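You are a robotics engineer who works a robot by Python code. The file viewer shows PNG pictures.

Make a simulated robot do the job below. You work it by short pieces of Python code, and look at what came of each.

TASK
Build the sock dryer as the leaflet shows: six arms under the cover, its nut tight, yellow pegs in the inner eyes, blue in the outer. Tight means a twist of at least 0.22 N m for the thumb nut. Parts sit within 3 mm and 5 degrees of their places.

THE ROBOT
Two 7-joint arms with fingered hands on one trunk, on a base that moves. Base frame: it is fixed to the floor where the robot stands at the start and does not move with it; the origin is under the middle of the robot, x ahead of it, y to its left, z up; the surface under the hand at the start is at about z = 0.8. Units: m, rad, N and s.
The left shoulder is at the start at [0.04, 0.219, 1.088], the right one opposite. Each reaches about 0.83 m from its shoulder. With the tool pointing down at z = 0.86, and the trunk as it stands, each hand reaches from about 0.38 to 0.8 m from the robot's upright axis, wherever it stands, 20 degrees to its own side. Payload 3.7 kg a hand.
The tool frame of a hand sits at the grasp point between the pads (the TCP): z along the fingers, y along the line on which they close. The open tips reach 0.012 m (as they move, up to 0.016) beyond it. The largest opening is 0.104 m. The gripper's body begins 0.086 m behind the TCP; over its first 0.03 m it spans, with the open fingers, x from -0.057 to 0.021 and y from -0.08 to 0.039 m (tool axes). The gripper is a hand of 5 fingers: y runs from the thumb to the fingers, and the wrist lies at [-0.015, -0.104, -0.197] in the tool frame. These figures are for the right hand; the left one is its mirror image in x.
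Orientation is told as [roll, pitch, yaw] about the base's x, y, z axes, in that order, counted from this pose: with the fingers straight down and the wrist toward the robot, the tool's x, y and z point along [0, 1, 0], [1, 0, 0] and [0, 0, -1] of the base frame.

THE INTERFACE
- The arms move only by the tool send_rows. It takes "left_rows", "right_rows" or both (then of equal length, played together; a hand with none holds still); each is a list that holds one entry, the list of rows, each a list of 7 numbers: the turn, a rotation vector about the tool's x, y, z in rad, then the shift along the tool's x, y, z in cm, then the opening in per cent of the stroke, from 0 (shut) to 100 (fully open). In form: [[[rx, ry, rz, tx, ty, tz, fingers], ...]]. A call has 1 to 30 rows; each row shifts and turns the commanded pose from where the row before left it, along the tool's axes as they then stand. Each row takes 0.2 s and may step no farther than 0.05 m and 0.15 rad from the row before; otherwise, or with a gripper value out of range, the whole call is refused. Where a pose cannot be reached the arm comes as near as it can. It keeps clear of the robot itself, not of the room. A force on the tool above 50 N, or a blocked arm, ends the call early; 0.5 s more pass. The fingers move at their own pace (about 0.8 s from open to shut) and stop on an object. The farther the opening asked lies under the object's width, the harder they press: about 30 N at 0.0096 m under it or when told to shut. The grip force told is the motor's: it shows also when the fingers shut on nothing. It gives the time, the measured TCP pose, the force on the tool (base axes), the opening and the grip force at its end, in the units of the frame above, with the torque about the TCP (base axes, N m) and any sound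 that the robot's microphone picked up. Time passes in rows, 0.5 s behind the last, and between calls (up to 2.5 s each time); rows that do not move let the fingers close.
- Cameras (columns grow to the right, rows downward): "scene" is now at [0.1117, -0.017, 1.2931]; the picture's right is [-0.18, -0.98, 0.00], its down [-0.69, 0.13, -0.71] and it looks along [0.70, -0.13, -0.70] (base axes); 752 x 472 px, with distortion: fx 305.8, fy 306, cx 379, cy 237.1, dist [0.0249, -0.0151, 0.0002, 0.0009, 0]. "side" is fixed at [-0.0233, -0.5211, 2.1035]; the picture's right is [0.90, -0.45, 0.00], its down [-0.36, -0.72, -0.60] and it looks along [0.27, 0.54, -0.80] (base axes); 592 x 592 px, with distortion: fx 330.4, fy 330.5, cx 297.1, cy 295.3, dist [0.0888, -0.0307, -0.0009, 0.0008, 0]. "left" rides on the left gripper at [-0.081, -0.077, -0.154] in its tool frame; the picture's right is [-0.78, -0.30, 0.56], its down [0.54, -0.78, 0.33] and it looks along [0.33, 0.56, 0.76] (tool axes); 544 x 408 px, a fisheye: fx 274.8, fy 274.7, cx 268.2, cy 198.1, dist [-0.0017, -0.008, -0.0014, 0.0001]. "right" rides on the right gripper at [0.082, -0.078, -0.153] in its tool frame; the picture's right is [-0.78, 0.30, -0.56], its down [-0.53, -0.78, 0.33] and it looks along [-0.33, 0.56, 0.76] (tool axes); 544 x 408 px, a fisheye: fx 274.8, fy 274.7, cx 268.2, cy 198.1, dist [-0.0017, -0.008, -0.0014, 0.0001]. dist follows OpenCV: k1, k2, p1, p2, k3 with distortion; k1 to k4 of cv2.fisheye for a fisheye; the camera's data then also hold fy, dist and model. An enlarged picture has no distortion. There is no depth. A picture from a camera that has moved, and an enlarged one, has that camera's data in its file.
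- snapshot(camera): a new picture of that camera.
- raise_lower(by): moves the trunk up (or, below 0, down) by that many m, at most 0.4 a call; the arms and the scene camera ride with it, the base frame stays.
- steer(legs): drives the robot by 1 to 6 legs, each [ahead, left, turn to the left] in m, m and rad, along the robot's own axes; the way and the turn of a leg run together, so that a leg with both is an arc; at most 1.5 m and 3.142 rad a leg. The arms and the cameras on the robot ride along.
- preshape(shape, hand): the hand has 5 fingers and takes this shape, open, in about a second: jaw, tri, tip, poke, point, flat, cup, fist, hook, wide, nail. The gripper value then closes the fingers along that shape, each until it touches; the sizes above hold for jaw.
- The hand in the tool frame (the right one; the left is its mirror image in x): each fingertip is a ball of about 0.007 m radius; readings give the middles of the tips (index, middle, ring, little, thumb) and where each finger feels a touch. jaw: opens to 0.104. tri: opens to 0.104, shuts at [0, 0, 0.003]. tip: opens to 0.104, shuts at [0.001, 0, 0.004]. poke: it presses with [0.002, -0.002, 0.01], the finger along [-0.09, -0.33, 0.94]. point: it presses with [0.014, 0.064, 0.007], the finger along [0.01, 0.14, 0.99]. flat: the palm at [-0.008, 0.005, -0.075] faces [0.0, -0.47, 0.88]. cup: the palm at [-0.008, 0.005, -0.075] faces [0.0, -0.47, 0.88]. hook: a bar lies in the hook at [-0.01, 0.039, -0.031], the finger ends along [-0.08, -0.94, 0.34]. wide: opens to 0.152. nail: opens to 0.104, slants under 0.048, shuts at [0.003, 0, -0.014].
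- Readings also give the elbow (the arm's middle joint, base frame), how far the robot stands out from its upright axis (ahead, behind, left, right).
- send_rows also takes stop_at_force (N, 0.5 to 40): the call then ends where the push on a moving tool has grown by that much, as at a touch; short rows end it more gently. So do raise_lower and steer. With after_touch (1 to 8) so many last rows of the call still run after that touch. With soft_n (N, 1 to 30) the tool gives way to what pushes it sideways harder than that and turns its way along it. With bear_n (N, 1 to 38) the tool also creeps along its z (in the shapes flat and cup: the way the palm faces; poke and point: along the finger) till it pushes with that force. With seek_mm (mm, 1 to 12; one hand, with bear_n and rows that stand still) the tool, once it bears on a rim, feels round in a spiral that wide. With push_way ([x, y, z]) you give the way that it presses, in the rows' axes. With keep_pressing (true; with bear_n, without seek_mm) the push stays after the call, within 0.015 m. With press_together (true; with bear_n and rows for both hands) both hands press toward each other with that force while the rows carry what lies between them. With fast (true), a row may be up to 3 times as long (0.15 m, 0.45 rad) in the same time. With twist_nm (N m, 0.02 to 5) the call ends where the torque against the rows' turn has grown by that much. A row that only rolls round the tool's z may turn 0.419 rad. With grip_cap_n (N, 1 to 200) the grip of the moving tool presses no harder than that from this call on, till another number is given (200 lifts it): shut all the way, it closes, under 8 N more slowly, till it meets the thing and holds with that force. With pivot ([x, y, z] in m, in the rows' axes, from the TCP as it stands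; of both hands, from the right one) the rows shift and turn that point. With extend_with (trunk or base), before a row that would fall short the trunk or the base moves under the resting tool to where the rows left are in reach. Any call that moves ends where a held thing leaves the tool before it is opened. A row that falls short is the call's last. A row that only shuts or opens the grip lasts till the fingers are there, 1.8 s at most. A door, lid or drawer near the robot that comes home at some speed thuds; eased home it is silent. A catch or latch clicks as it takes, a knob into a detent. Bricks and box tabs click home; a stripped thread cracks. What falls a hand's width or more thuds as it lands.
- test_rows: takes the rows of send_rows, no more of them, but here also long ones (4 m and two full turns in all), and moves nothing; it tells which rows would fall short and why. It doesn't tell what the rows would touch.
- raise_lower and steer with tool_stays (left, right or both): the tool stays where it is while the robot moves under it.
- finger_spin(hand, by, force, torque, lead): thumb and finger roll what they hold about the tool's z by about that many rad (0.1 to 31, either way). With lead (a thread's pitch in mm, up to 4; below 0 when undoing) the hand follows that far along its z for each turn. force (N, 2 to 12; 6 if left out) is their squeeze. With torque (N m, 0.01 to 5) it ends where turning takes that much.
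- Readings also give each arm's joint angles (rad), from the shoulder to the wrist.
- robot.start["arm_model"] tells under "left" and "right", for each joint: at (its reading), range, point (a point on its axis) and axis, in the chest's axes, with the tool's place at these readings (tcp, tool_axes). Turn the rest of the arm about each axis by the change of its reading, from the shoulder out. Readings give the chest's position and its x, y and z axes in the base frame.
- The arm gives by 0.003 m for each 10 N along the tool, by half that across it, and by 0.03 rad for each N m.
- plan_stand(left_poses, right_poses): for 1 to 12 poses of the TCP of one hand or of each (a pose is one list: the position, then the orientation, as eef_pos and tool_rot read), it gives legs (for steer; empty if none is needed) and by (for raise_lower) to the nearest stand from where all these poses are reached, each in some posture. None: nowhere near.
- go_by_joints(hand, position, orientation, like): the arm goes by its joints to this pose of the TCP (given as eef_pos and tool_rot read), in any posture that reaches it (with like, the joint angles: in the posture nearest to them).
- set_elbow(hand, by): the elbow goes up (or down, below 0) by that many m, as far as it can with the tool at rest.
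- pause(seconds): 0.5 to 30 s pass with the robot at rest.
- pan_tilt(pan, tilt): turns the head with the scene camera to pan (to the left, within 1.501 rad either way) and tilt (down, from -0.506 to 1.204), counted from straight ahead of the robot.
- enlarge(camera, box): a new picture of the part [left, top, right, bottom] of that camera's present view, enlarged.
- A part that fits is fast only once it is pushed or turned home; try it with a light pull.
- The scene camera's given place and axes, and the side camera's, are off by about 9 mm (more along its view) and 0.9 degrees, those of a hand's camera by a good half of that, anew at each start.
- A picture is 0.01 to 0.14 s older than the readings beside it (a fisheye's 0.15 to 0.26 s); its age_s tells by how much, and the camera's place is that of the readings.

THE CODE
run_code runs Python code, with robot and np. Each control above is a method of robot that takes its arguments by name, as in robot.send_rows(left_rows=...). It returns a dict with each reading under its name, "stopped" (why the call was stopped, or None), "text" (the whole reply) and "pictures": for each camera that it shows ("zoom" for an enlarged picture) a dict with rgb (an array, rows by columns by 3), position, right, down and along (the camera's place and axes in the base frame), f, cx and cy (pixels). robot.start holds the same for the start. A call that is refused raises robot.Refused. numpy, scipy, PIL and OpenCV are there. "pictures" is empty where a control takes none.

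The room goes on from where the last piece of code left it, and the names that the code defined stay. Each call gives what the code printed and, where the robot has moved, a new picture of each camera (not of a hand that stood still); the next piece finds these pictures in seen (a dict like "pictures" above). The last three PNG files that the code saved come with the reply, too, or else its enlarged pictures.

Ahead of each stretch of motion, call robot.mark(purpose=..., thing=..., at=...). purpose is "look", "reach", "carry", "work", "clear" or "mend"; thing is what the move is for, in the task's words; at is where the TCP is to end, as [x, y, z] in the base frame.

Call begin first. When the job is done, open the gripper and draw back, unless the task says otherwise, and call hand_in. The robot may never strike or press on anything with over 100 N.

Request:
begin()

```text
The code runs in /workdir/runs/start0.
clock: 0.0
left_eef_pos: [0.4534, 0.2201, 1.0857]
left_tool_rot: [-0.001, 0.002, 0.0]
left_ft_force: [-0.2, 0.1, -0.2]
left_torque: [0.01, -0.01, 0.01]
left_grip_width: 0.1035
left_finger_force: 0.1
left_shape: jaw
left_fingertips: [[-0.0064, 0.0582, 0.0025], [0.0114, 0.0595, 0.0041], [0.028, 0.06, 0.0003], [0.0431, 0.0573, -0.0191], [-0.0002, -0.0582, 0.0021]]
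left_joint angles: [1.539, 0.831, -0.801, 1.995, 1.244, -1.944, 0.927]
left_elbow: [0.266, 0.4437, 1.0957]
right_eef_pos: [0.4909, -0.2608, 1.0605]
right_tool_rot: [0.0, 0.003, 0.001]
right_ft_force: [-0.7, -0.6, 0.2]
right_torque: [-0.03, 0.02, 0.0]
right_grip_width: 0.1036
right_finger_force: 0.0
right_shape: jaw
right_fingertips: [[0.006, 0.0582, 0.0025], [-0.0116, 0.0592, 0.004], [-0.0282, 0.0592, -0.0004], [-0.0418, 0.0562, -0.0192], [-0.0007, -0.0594, 0.0026]]
right_joint angles: [1.44, 0.902, -0.785, 1.894, -1.969, 1.82, -2.386]
right_elbow: [0.2457, -0.4597, 1.0755]
trunk travel left (down, up): [-0.325, 0.146]
robot x, y, heading: [0.0044, 0.0013, 0.002]
stands out: [0.567, 0.387, 0.521, 0.539]
chest position: [0.0012, -0.0008, 1.0876]
chest axes: [[1.0, 0.0, -0.0018], [0.0, 1.0, 0.0002], [0.0018, -0.0002, 1.0]]
head pan, tilt: [-0.185, 0.773]
at 0 s; pictures: scene, right, left, side
```

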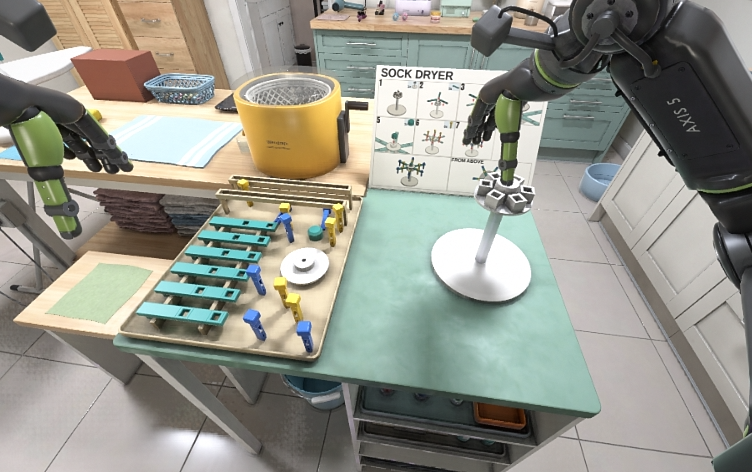

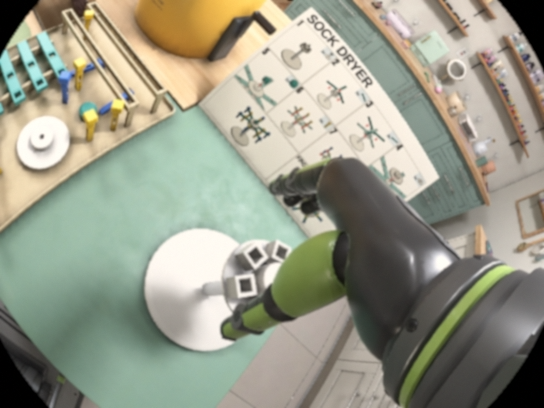

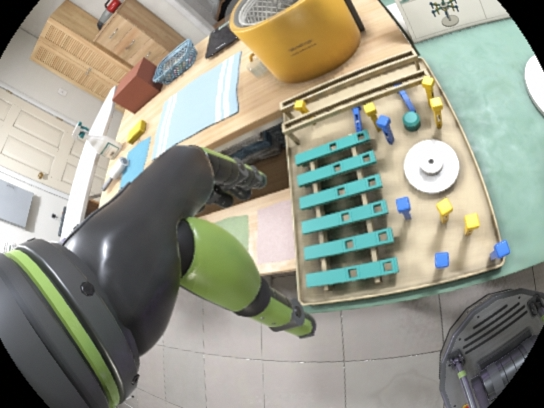

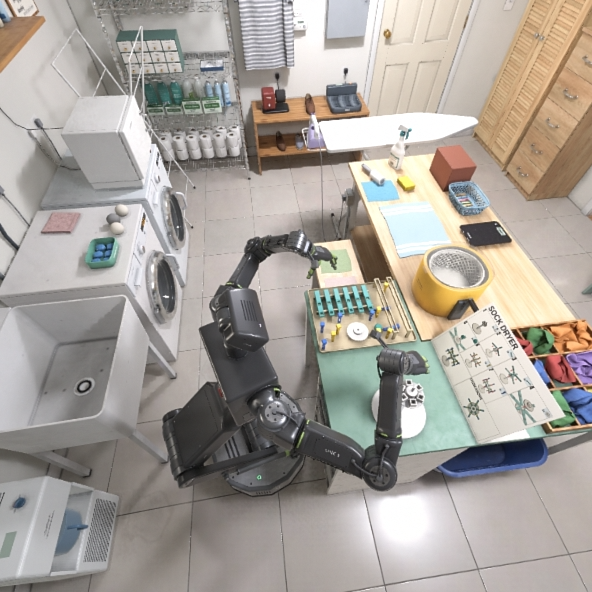

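```python
import numpy as np, cv2
from PIL import Image
print(robot.start.keys())
print(robot.start["arm_model"])
def save(p,name):
    Image.fromarray(np.asarray(p['rgb']).astype(np.uint8)).save(name)
r=robot.enlarge(camera="scene",box=[370,60,550,200]); save(r['pictures']['zoom'],'a.png')
print({k:v for k,v in r['pictures']['zoom'].items() if k!='rgb'}, r['pictures']['zoom']['rgb'].shape)
r=robot.enlarge(camera="side",box=[425,300,570,445]); save(r['pictures']['zoom'],'b.png')
r=robot.enlarge(camera="right",box=[195,0,445,230]); save(r['pictures']['zoom'],'c.png')
```

```text
dict_keys(['stopped', 'text', 'clock', 'left_eef_pos', 'left_tool_rot', 'left_ft_force', 'left_torque', 'left_grip_width', 'left_finger_force', 'left_shape', 'left_fingertips', 'left_joint angles', 'left_elbow', 'right_eef_pos', 'right_tool_rot', 'right_ft_force', 'right_torque', 'right_grip_width', 'right_finger_force', 'right_shape', 'right_fingertips', 'right_joint angles', 'right_elbow', 'trunk travel left (down, up)', 'robot x, y, heading', 'stands out', 'chest position', 'chest axes', 'head pan, tilt', 'pictures', 'arm_model'])
{'left': {'at': [1.53938, 0.83008, -0.80023, 1.99439, 1.24407, -1.94465, 0.92625], 'range': [[-1.15192, 2.96706], [-0.40143, 2.56563], [-2.56563, 2.56563], [0.03491, 2.51327], [-2.86234, 2.86234], [-2.00713, 2.00713], [-3.00197, 3.00197]], 'point': [[0.0381, 0.1508, 0.0006], [0.0381, 0.2193, 0.0006], [0.1023, 0.2896, -0.0013], [0.263, 0.4437, 0.0078], [0.3009, 0.3834, 0.072], [0.3455, 0.2352, 0.1971], [0.3787, 0.2351, 0.1533]], 'axis': [[0.0, -1.0, 0.0002], [0.0297, 0.0002, 0.9996], [-0.6745, -0.738, 0.0202], [0.4925, -0.4701, -0.7325], [-0.2242, 0.7446, -0.6287], [-0.6384, -0.5996, -0.4826], [-0.6035, 0.0009, 0.7973]], 'slides': [False, False, False, False, False, False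, False], 'tcp': [0.4504, 0.22, 0.0001], 'tool_axes': [[0.0018, 1.0, 0.0002], [1.0, -0.0018, 0.0022], [0.0022, 0.0002, -1.0]]}, 'right': {'at': [1.44059, 0.90286, -0.7847, 1.89421, -1.96803, 1.82125, -2.38587], 'range': [[-1.15192, 2.96706], [-0.40143, 2.56563], [-2.56563, 2.56563], [0.03491, 2.51327], [-2.86234, 2.86234], [-2.00713, 2.00713], [-3.00197, 3.00197]], 'point': [[0.0381, -0.1504, 0.0007], [0.0381, -0.219, 0.0007], [0.0965, -0.2937, -0.0068], [0.2457, -0.4593, -0.0118], [0.3001, -0.4091, 0.0491], [0.3822, -0.2768, 0.1731], [0.4154, -0.2768, 0.1293]], 'axis': [[0.0, -1.0, 0.0002], [-0.1282, -0.0002, -0.9918], [0.6142, -0.7851, -0.0792], [-0.4604, -0.4381, 0.772], [0.4124, 0.6646, 0.6231], [-0.5468, 0.7276, -0.4142], [0.6038, -0.0001, -0.7972]], 'slides': [False, False, False, False, False, False, False], 'tcp': [0.4871, -0.2618, -0.0239], 'tool_axes': [[-0.0001, 1.0, -0.0001], [1.0, 0.0001, 0.0025], [0.0025, -0.0001, -1.0]]}}
{'position': array([ 0.1117, -0.017 ,  1.2931]), 'right': array([-1.842e-01, -9.829e-01,  2.000e-04]), 'down': array([-0.6876,  0.1287, -0.7146]), 'along': array([ 0.7024, -0.1317, -0.6995]), 'f': 1036.9, 'cx': 103.6, 'cy': 596.2, 'age_s': 0.038} (472, 752, 3)
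at 0 s; pictures: a.png, b.png, c.png
```

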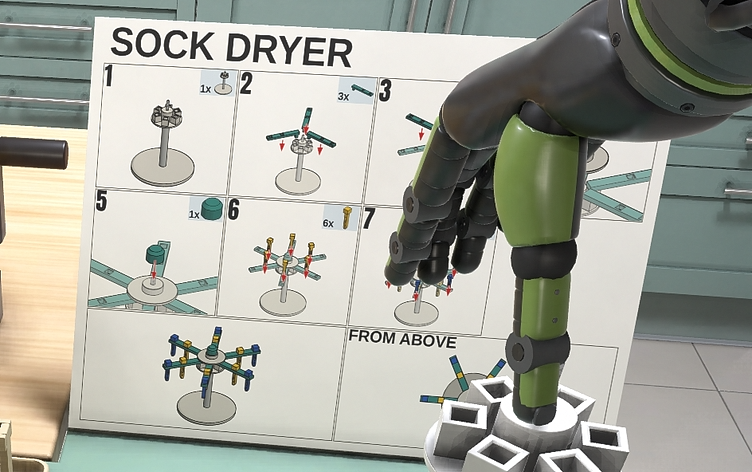

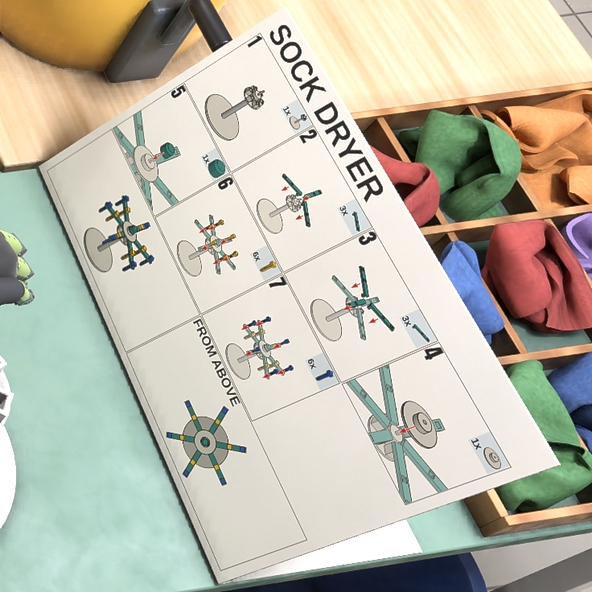

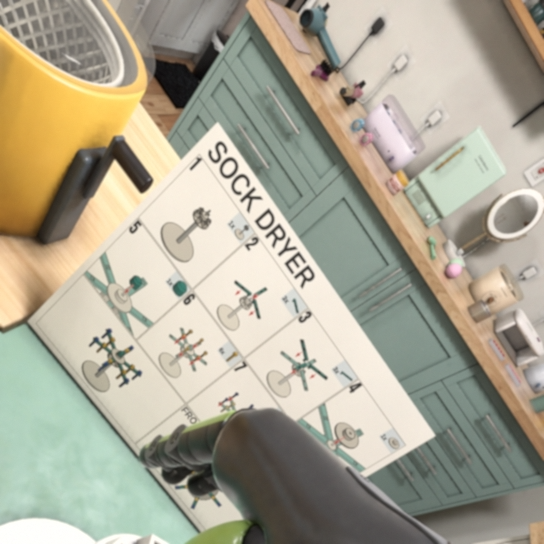

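```python
def zoom(cam,box,name=None):
    r=robot.enlarge(camera=cam,box=[int(b) for b in box]); p=r['pictures']['zoom']
    if name: save(p,name)
    return p
zoom("scene",[372,75,472,135],'a.png')
zoom("scene",[372,110,472,195],'b.png')
p=zoom("side",[480,335,560,425])
Image.fromarray(p['rgb']).rotate(60,resample=Image.BICUBIC,expand=True).resize((1200,1200),Image.BICUBIC).save('c.png')
```

```text
at 0 s; pictures: a.png, b.png, c.png
```

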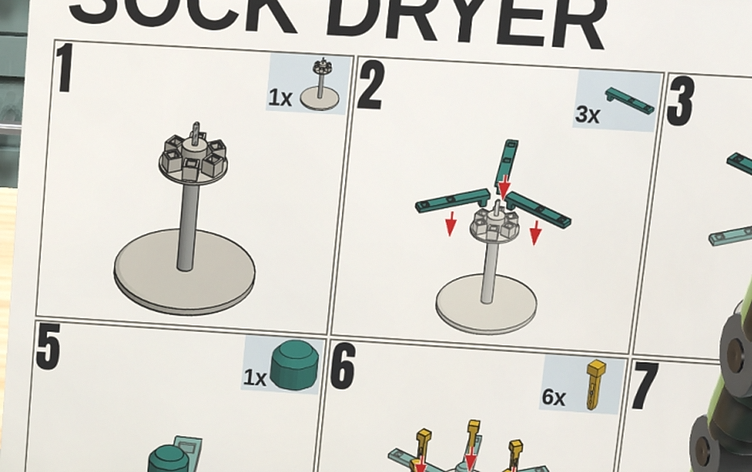

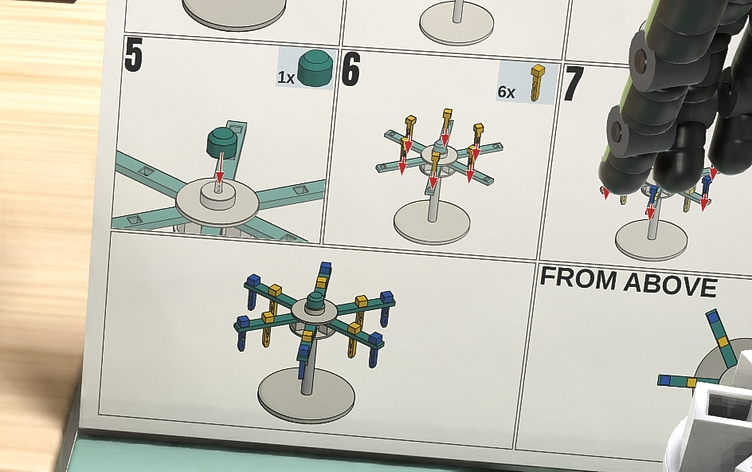

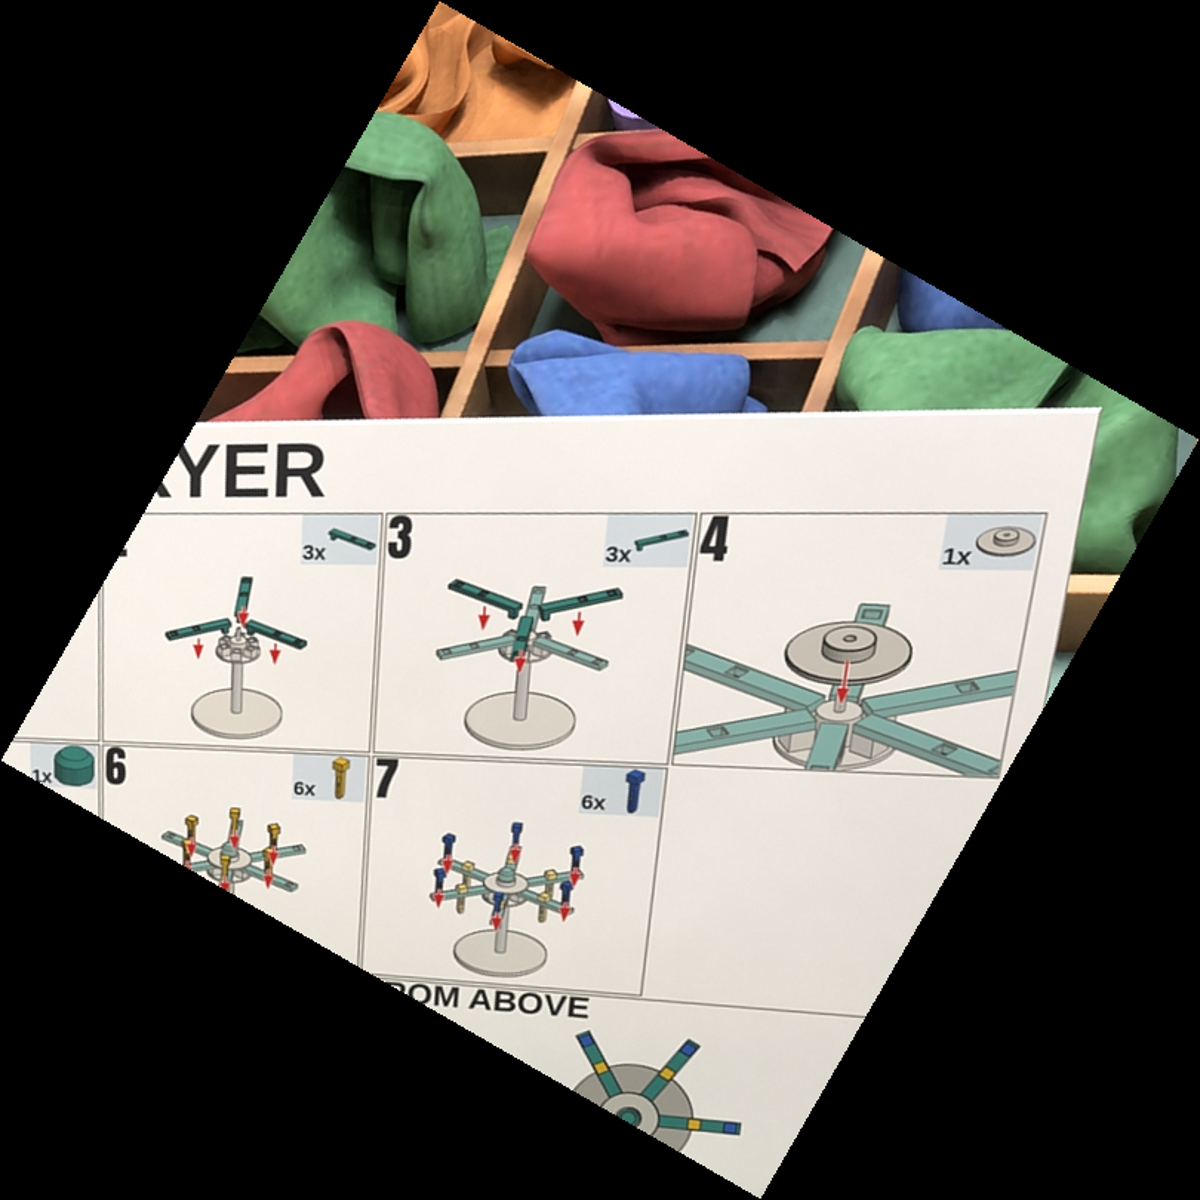

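```python
zoom("scene",[120,200,290,345],'a.png')
zoom("scene",[215,165,365,270],'b.png')
zoom("scene",[225,240,350,360],'c.png')
```

```text
at 0 s; pictures: a.png, b.png, c.png
```

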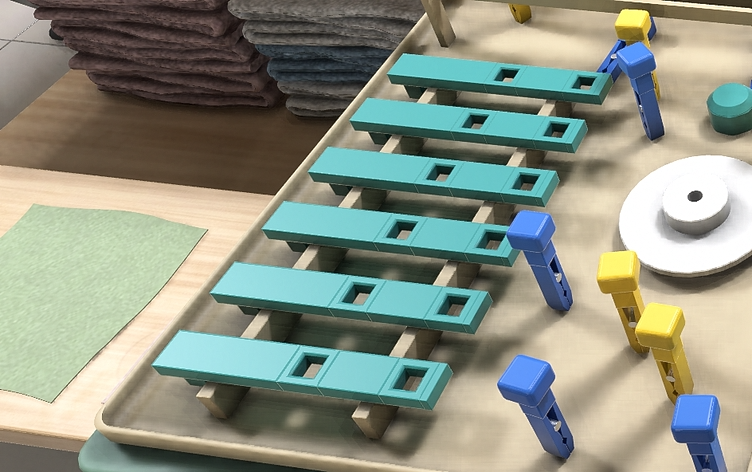

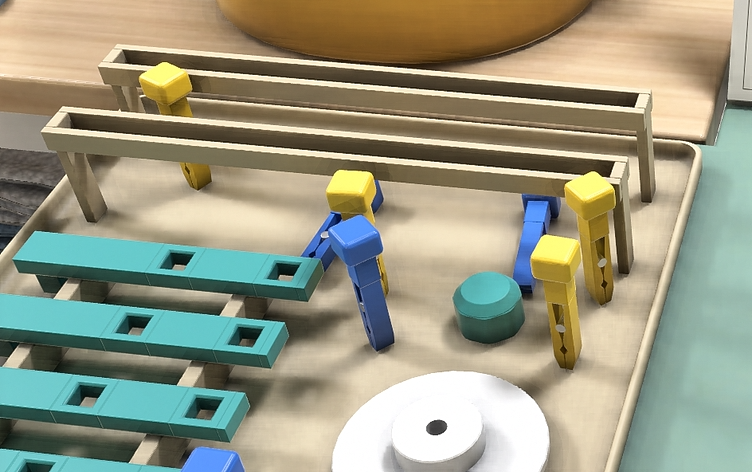

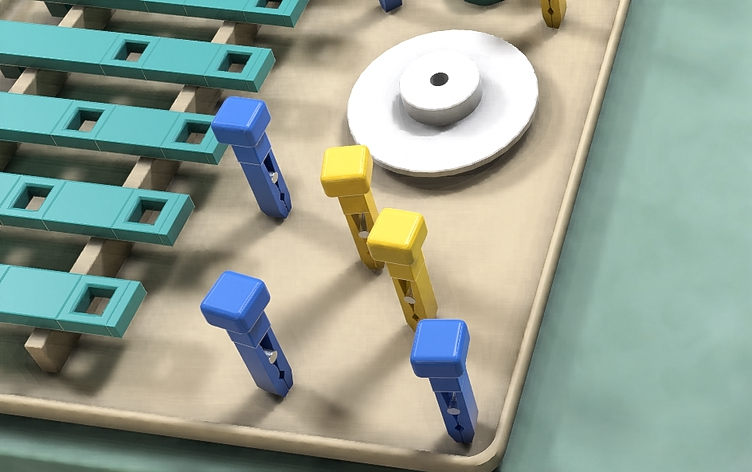

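```python
zoom("scene",[455,150,555,230],'a.png')
zoom("side",[305,265,420,360],'b.png')
zoom("left",[320,70,460,190],'c.png')
```

```text
at 0 s; pictures: a.png, b.png, c.png
```

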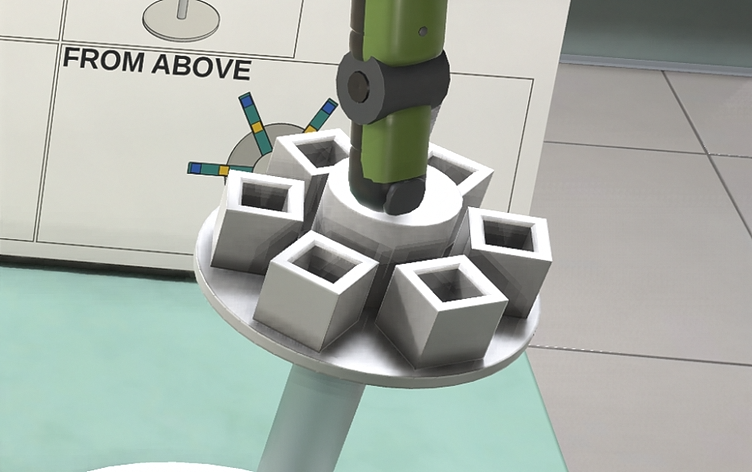

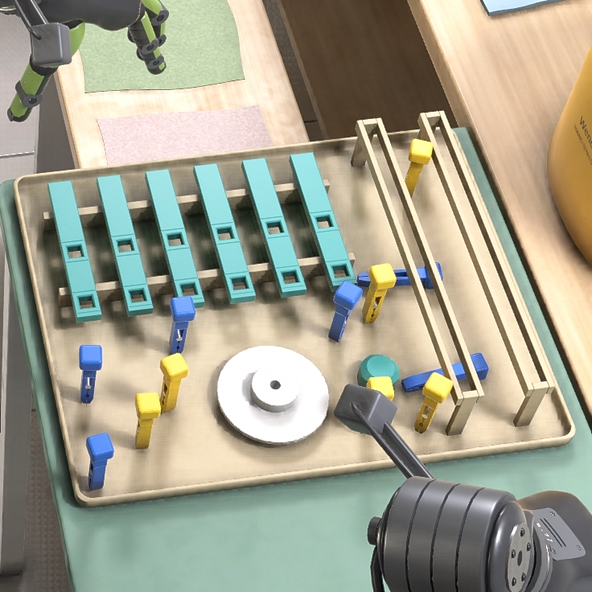

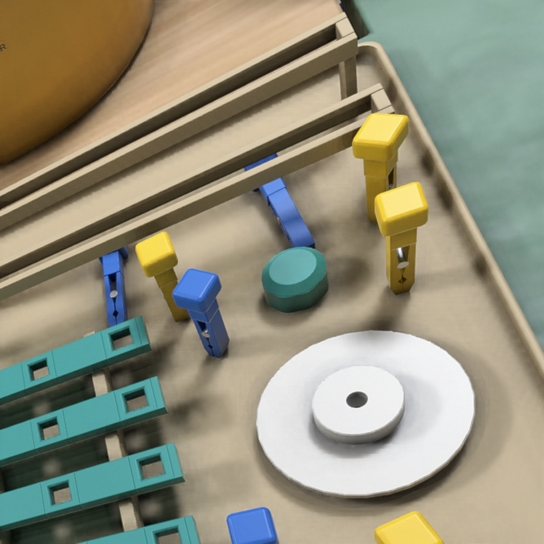

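```python
zoom("side",[365,365,445,445],'a.png')
zoom("right",[200,220,310,320],'b.png')
zoom("left",[285,120,420,300],'c.png')
```

```text
at 0 s; pictures: a.png, b.png, c.png
```

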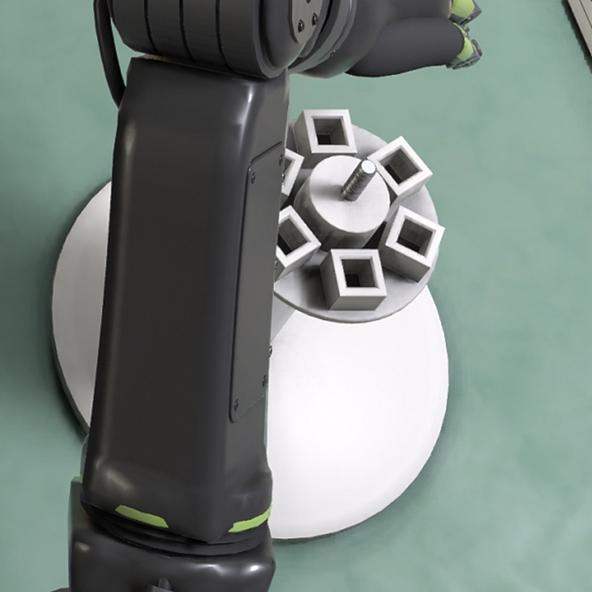

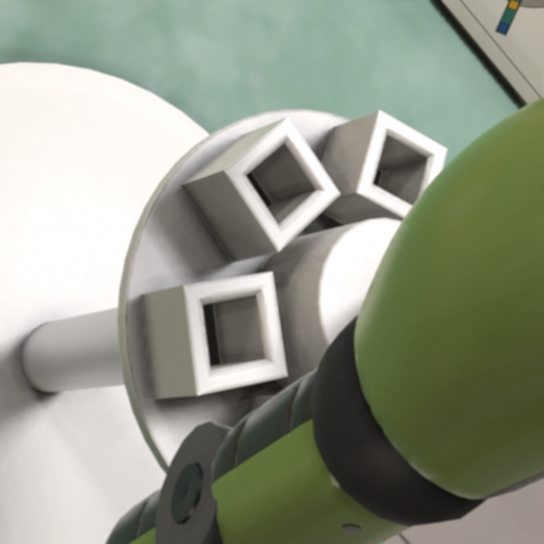

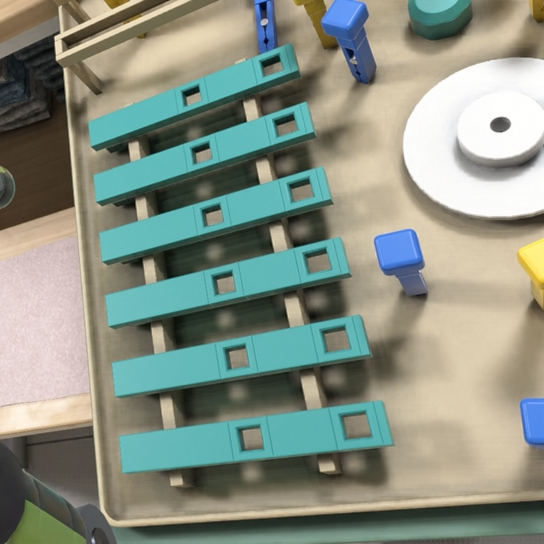

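```python
import pickle, os
from scipy.spatial.transform import Rotation as Rot
from scipy.optimize import least_squares
from PIL import ImageDraw
np.set_printoptions(precision=4,suppress=True,linewidth=160)
for c,p in robot.start['pictures'].items(): print(c,{k:v for k,v in p.items() if k!='rgb'})
print(robot.start['text'])
print([m for m in dir(robot) if not m.startswith('_')])
PICS={}
def Z(cam,box,key=None):
    r=robot.enlarge(camera=cam,box=[int(round(b)) for b in box]); p=dict(r['pictures']['zoom']); p['cam']=cam
    p['r']={k:v for k,v in r.items() if k not in('pictures','text')}
    if key: PICS[key]=p
    return p
p=Z("scene",[120,250,245,328],'s_armnear'); print(p['r'], {k:v for k,v in p.items() if k not in('rgb','r')})
p=Z("left",[285,200,405,300],'l_armnear'); print({k:v for k,v in p.items() if k not in('rgb','r')})
```

```text
scene {'position': array([ 0.1117, -0.017 ,  1.2931]), 'right': array([-0.1842, -0.9829,  0.0002]), 'down': array([-0.6876,  0.1287, -0.7146]), 'along': array([ 0.7024, -0.1317, -0.6995]), 'f': 305.8, 'cx': 379.0, 'cy': 237.1, 'fy': 306.0, 'dist': array([ 0.0249, -0.0151,  0.0002,  0.0009,  0.    ]), 'model': 'radial', 'age_s': 0.038}
right {'position': array([ 0.413 , -0.1803,  1.2143]), 'right': array([ 0.2955, -0.7758,  0.5574]), 'down': array([-0.7769, -0.5348, -0.3323]), 'along': array([ 0.556 , -0.3348, -0.7608]), 'f': 274.8, 'cx': 268.2, 'cy': 198.1, 'fy': 274.7, 'dist': array([-0.0017, -0.008 , -0.0014,  0.0001]), 'model': 'fisheye', 'age_s': 0.214}
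left {'position': array([0.3776, 0.1379, 1.2396]), 'right': array([-0.3002, -0.7744, -0.557 ]), 'down': array([-0.7758,  0.538 , -0.3299]), 'along': array([ 0.5551,  0.3331, -0.7622]), 'f': 274.8, 'cx': 268.2, 'cy': 198.1, 'fy': 274.7, 'dist': array([-0.0017, -0.008 , -0.0014,  0.0001]), 'model': 'fisheye', 'age_s': 0.196}
side {'position': array([-0.0233, -0.5211,  2.1035]), 'right': array([ 0.895 , -0.4461,  0.    ]), 'down': array([-0.3568, -0.7157, -0.6004]), 'along': array([ 0.2678,  0.5373, -0.7997]), 'f': 330.4, 'cx': 297.1, 'cy': 295.3, 'fy': 330.5, 'dist': array([ 0.0888, -0.0307, -0.0009,  0.0008,  0.    ]), 'model': 'radial', 'age_s': 0.073}
clock: 0.0
left_eef_pos: [0.4534, 0.2201, 1.0857]
left_tool_rot: [-0.001, 0.002, 0.0]
left_ft_force: [-0.2, 0.1, -0.2]
left_torque: [0.01, -0.01, 0.01]
left_grip_width: 0.1035
left_finger_force: 0.1
left_shape: jaw
left_fingertips: [[-0.0064, 0.0582, 0.0025], [0.0114, 0.0595, 0.0041], [0.028, 0.06, 0.0003], [0.0431, 0.0573, -0.0191], [-0.0002, -0.0582, 0.0021]]
left_joint angles: [1.539, 0.831, -0.801, 1.995, 1.244, -1.944, 0.927]
left_elbow: [0.266, 0.4437, 1.0957]
right_eef_pos: [0.4909, -0.2608, 1.0605]
right_tool_rot: [0.0, 0.003, 0.001]
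right_ft_force: [-0.7, -0.6, 0.2]
right_torque: [-0.03, 0.02, 0.0]
right_grip_width: 0.1036
right_finger_force: 0.0
right_shape: jaw
right_fingertips: [[0.006, 0.0582, 0.0025], [-0.0116, 0.0592, 0.004], [-0.0282, 0.0592, -0.0004], [-0.0418, 0.0562, -0.0192], [-0.0007, -0.0594, 0.0026]]
right_joint angles: [1.44, 0.902, -0.785, 1.894, -1.969, 1.82, -2.386]
right_elbow: [0.2457, -0.4597, 1.0755]
trunk travel left (down, up): [-0.325, 0.146]
robot x, y, heading: [0.0044, 0.0013, 0.002]
stands out: [0.567, 0.387, 0.521, 0.539]
chest position: [0.0012, -0.0008, 1.0876]
chest axes: [[1.0, 0.0, -0.0018], [0.0, 1.0, 0.0002], [0.0018, -0.0002, 1.0]]
head pan, tilt: [-0.185, 0.773]
['Refused', 'start']
{'stopped': None, '6.07 times; it has an f, cx and cy of its own': ''} {'position': array([ 0.1117, -0.017 ,  1.2931]), 'right': array([-0.1842, -0.9829,  0.0002]), 'down': array([-0.6876,  0.1287, -0.7146]), 'along': array([ 0.7024, -0.1317, -0.6995]), 'f': 1857.6, 'cx': 1561.7, 'cy': -77.3, 'age_s': 0.038, 'cam': 'scene'}
{'position': array([0.3776, 0.1379, 1.2396]), 'right': array([-0.3002, -0.7744, -0.557 ]), 'down': array([-0.7758,  0.538 , -0.3299]), 'along': array([ 0.5551,  0.3331, -0.7622]), 'f': 1059.2, 'cx': -65.1, 'cy': 41.4, 'age_s': 0.196, 'cam': 'left'}
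at 0 s; pictures: 017_zoom.png, 018_zoom.png
```

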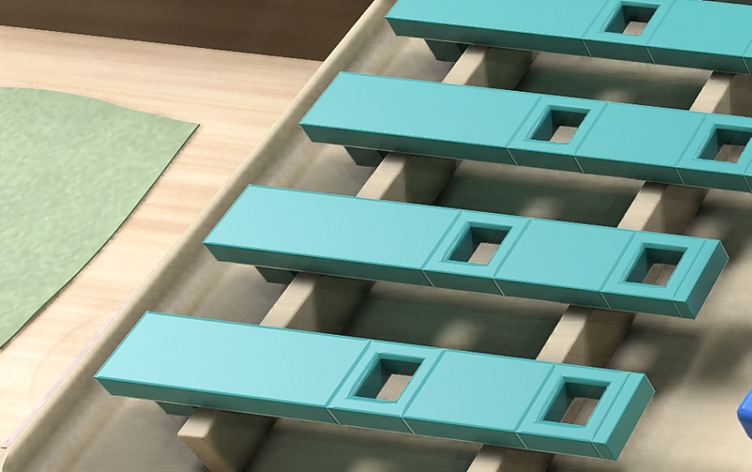

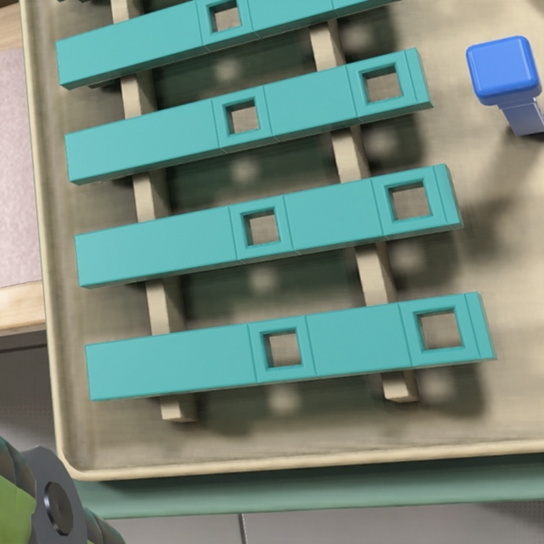

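```python
CAL={c:np.zeros(6) for c in ['scene','side','left','right']}
def campose(p,cal=None):
    cal=(cal or CAL)[p['cam']]
    R=np.stack([p['right'],p['down'],p['along']],1)
    U,_,Vt=np.linalg.svd(R); R=U@Vt
    return np.array(p['position'])+R@cal[3:], R@Rot.from_rotvec(cal[:3]).as_matrix()
def proj(p,X,cal=None):
    c,R=campose(p,cal); X=np.atleast_2d(X); Y=(X-c)@R
    if 'dist' in p and p.get('dist') is not None:
        x=Y[:,0]/Y[:,2]; y=Y[:,1]/Y[:,2]; d=p['dist']
        if p['model']=='fisheye':
            r=np.hypot(Y[:,0],Y[:,1]); th=np.arctan2(r,Y[:,2]); td=th*(1+d[0]*th**2+d[1]*th**4+d[2]*th**6+d[3]*th**8)
            x=Y[:,0]/r*td; y=Y[:,1]/r*td
        else:
            r2=x*x+y*y; k=1+d[0]*r2+d[1]*r2*r2+d[4]*r2**3
            x,y=x*k+2*d[2]*x*y+d[3]*(r2+2*x*x), y*k+d[2]*(r2+2*y*y)+2*d[3]*x*y
        return np.stack([p['f']*x+p['cx'],p['fy']*y+p['cy']],1)
    return np.stack([p['f']*Y[:,0]/Y[:,2]+p['cx'],p['f']*Y[:,1]/Y[:,2]+p['cy']],1)
def ray(p,u,v,cal=None):
    c,R=campose(p,cal)
    if 'dist' in p and p.get('dist') is not None:
        K=np.array([[p['f'],0,p['cx']],[0,p['fy'],p['cy']],[0,0,1.]]); pt=np.array([[[u,v]]],float)
        q=(cv2.fisheye.undistortPoints(pt,K,np.array(p['dist'])) if p['model']=='fisheye' else cv2.undistortPoints(pt,K,np.array(p['dist'])))[0,0]
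        d=np.array([q[0],q[1],1])
    else: d=np.array([(u-p['cx'])/p['f'],(v-p['cy'])/p['f'],1])
    d=R@d; return c,d/np.linalg.norm(d)
def onz(p,u,v,z):
    c,d=ray(p,u,v); return c+d*(z-c[2])/d[2]
def tri(obs):
    A=np.zeros((3,3)); b=np.zeros(3); rs=[]
    for p,u,v in obs:
        if isinstance(p,str): p=PICS[p]
        c,d=ray(p,u,v); M=np.eye(3)-np.outer(d,d); A+=M; b+=M@c; rs.append((c,M))
    X=np.linalg.solve(A,b); return X,np.array([np.linalg.norm(M@(X-c)) for c,M in rs])
for c,p in robot.start['pictures'].items():
    q=dict(p); q['cam']=c; PICS['0'+c]=q
def show(p,name,scale=2,pts=None,segs=None,grid=0,crop=None):
    if isinstance(p,str): p=PICS[p]
    im=Image.fromarray(p['rgb'].astype(np.uint8)); 
    x0,y0=(0,0)
    if crop: im=im.crop(crop); x0,y0=crop[:2]
    im=im.resize((int(im.width*scale),int(im.height*scale)),Image.BICUBIC); d=ImageDraw.Draw(im)
    T=lambda u,v:((u-x0+.5)*scale-.5,(v-y0+.5)*scale-.5)
    if grid:
        for u in range(0,p['rgb'].shape[1],grid):
            a=T(u,0)[0]; d.line([(a,0),(a,8)],fill=(255,0,0)); d.text((a+2,8),str(u),fill=(255,0,0))
        for v in range(0,p['rgb'].shape[0],grid):
            a=T(0,v)[1]; d.line([(0,a),(8,a)],fill=(255,0,0)); d.text((10,a-4),str(v),fill=(255,0,0))
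    if segs is not None:
        for s in segs:
            uv=proj(p,np.array(s)); d.line([T(*q) for q in uv],fill=(255,0,0),width=1)
    if pts is not None:
        for q in proj(p,np.array(pts)):
            a,b=T(*q); d.line([(a-5,b),(a+5,b)],fill=(255,0,255)); d.line([(a,b-5),(a,b+5)],fill=(255,0,255))
    im.save(name)
Z("scene",[170,195,295,273],'s_armfar'); Z("side",[308,280,378,350],'d_tray'); Z("left",[285,120,395,220],'l_armfar')
for k,n in zip(['s_armfar','d_tray','l_armfar'],'abc'): show(k,n+'.png',1)
```

```text
at 0 s; pictures: a.png, b.png, c.png
```

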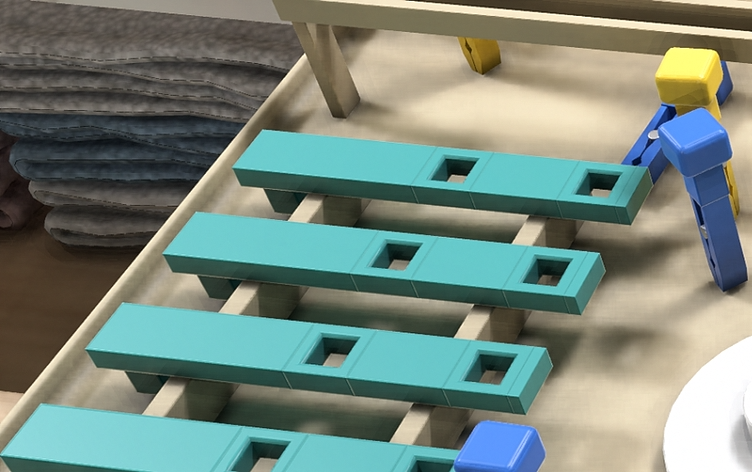

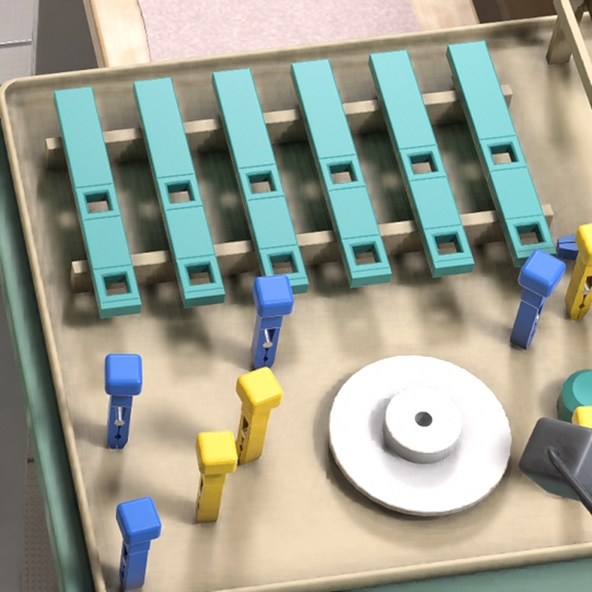

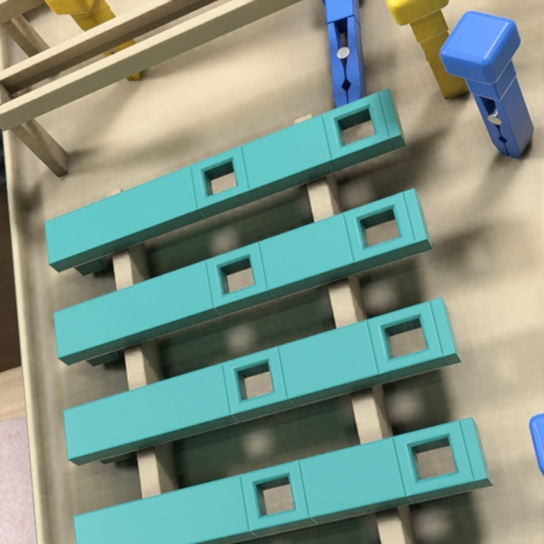

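```python
OBS=[]
def add(k,**kw):
    for n,(u,v) in kw.items(): OBS.append((k,n,u,v))
add('s_armnear',A0in=(95,377),A0if=(147,312),A0of=(643,373),A0on=(606,445),A1in=(203,242),A1if=(248,185),A1of=(720,239),A1on=(686,302),A2in=(300,124),A2if=(340,71))
add('l_armnear',A0if=(86,345),A0in=(91,400),A0of=(480,293),A0on=(494,357),A1if=(75,237),A1in=(80,287),A1of=(446,164),A1on=(461,224),A2if=(65,135),A2in=(70,182),A2of=(416,48),A2on=(431,103))
add('d_tray',A0in=(55,90),A0if=(91,87),A0on=(100,305),A0of=(140,302),A1in=(134,81),A1if=(170,78),A1on=(183,294),A1of=(224,290),A2in=(213,72),A2if=(249,68),A3in=(291,63),A3if=(328,60),A3on=(349,276),A3of=(390,271),A4in=(369,54),A4if=(406,51),A4on=(432,265),A4of=(473,261),A5in=(447,45),A5if=(485,41),cov=(424,419))
add('s_armfar',A5in=(233,167),A5if=(263,130),A5of=(648,167),A5on=(625,207),A4in=(163,253),A4if=(196,212),A4of=(600,253),A4on=(575,298),A3in=(86,349),A3if=(123,303),A3of=(547,347),A3on=(519,397))
add('l_armfar',A5if=(46,222),A5in=(51,264),A5of=(389,89),A5on=(403,138),A4if=(54,313),A4in=(59,359),A4of=(415,189),A4on=(430,241),A3if=(64,411),A3in=(68,461),A3of=(443,298),A3on=(459,355))
def triall(pref=''):
    out={}
    for n in sorted(set(o[1] for o in OBS)):
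        if not n.startswith(pref): continue
        ob=[(k,u,v) for k,m,u,v in OBS if m==n]
        if len(ob)>1:
            X,e=tri(ob); out[n]=X; print(n,X,np.round(e*1000,1))
    return out
P=triall()
Z("scene",[445,150,565,228],'s_hub'); Z("side",[385,370,440,425],'d_hub'); Z("right",[205,225,305,315],'r_hub')
for k,n in zip(['s_hub','d_hub','r_hub'],'abc'): show(k,n+'.png',2,grid=50)
```

```text
A0if [0.5029 0.3179 0.8282] [19.2 13.9  8.2]
A0in [0.4825 0.3251 0.828 ] [19.3 13.8  9. ]
A0of [0.4522 0.1718 0.8358] [17.8 11.9  8.6]
A0on [0.4322 0.1794 0.8344] [17.8 12.3  8.6]
A1if [0.5469 0.3034 0.8284] [18.8 13.6  8.1]
A1in [0.5266 0.3103 0.8283] [18.8 13.7  8.6]
A1of [0.4966 0.1576 0.8355] [17.  11.7  8.6]
A1on [0.4753 0.1647 0.8357] [17.  11.9  8.5]
A2if [0.5914 0.2885 0.8289] [18.4 13.8  7.6]
A2in [0.5715 0.296  0.8273] [18.4 13.8  8.1]
A3if [0.6363 0.2739 0.8278] [ 7.4 18.2 13.7]
A3in [0.6157 0.2814 0.8274] [ 7.6 17.9 13.6]
A3of [0.5848 0.1285 0.8341] [ 8.2 16.  11.5]
A3on [0.5625 0.1352 0.8351] [ 8.3 16.2 11.5]
A4if [0.6805 0.2591 0.8281] [ 7.  17.9 13.7]
A4in [0.6592 0.266  0.8287] [ 7.3 17.7 13.7]
A4of [0.6294 0.1142 0.8329] [ 8.3 15.8 11.7]
A4on [0.6067 0.121  0.8345] [ 8.5 16.  11.7]
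A5if [0.7255 0.2445 0.8277] [ 7.2 17.7 14. ]
A5in [0.703  0.2506 0.8294] [ 7.2 17.6 14. ]
A5of [0.6456 0.0992 0.8572] [11.2 11.2]
A5on [0.6253 0.1058 0.8571] [11.2 11.2]
at 0 s; pictures: a.png, b.png, c.png
```

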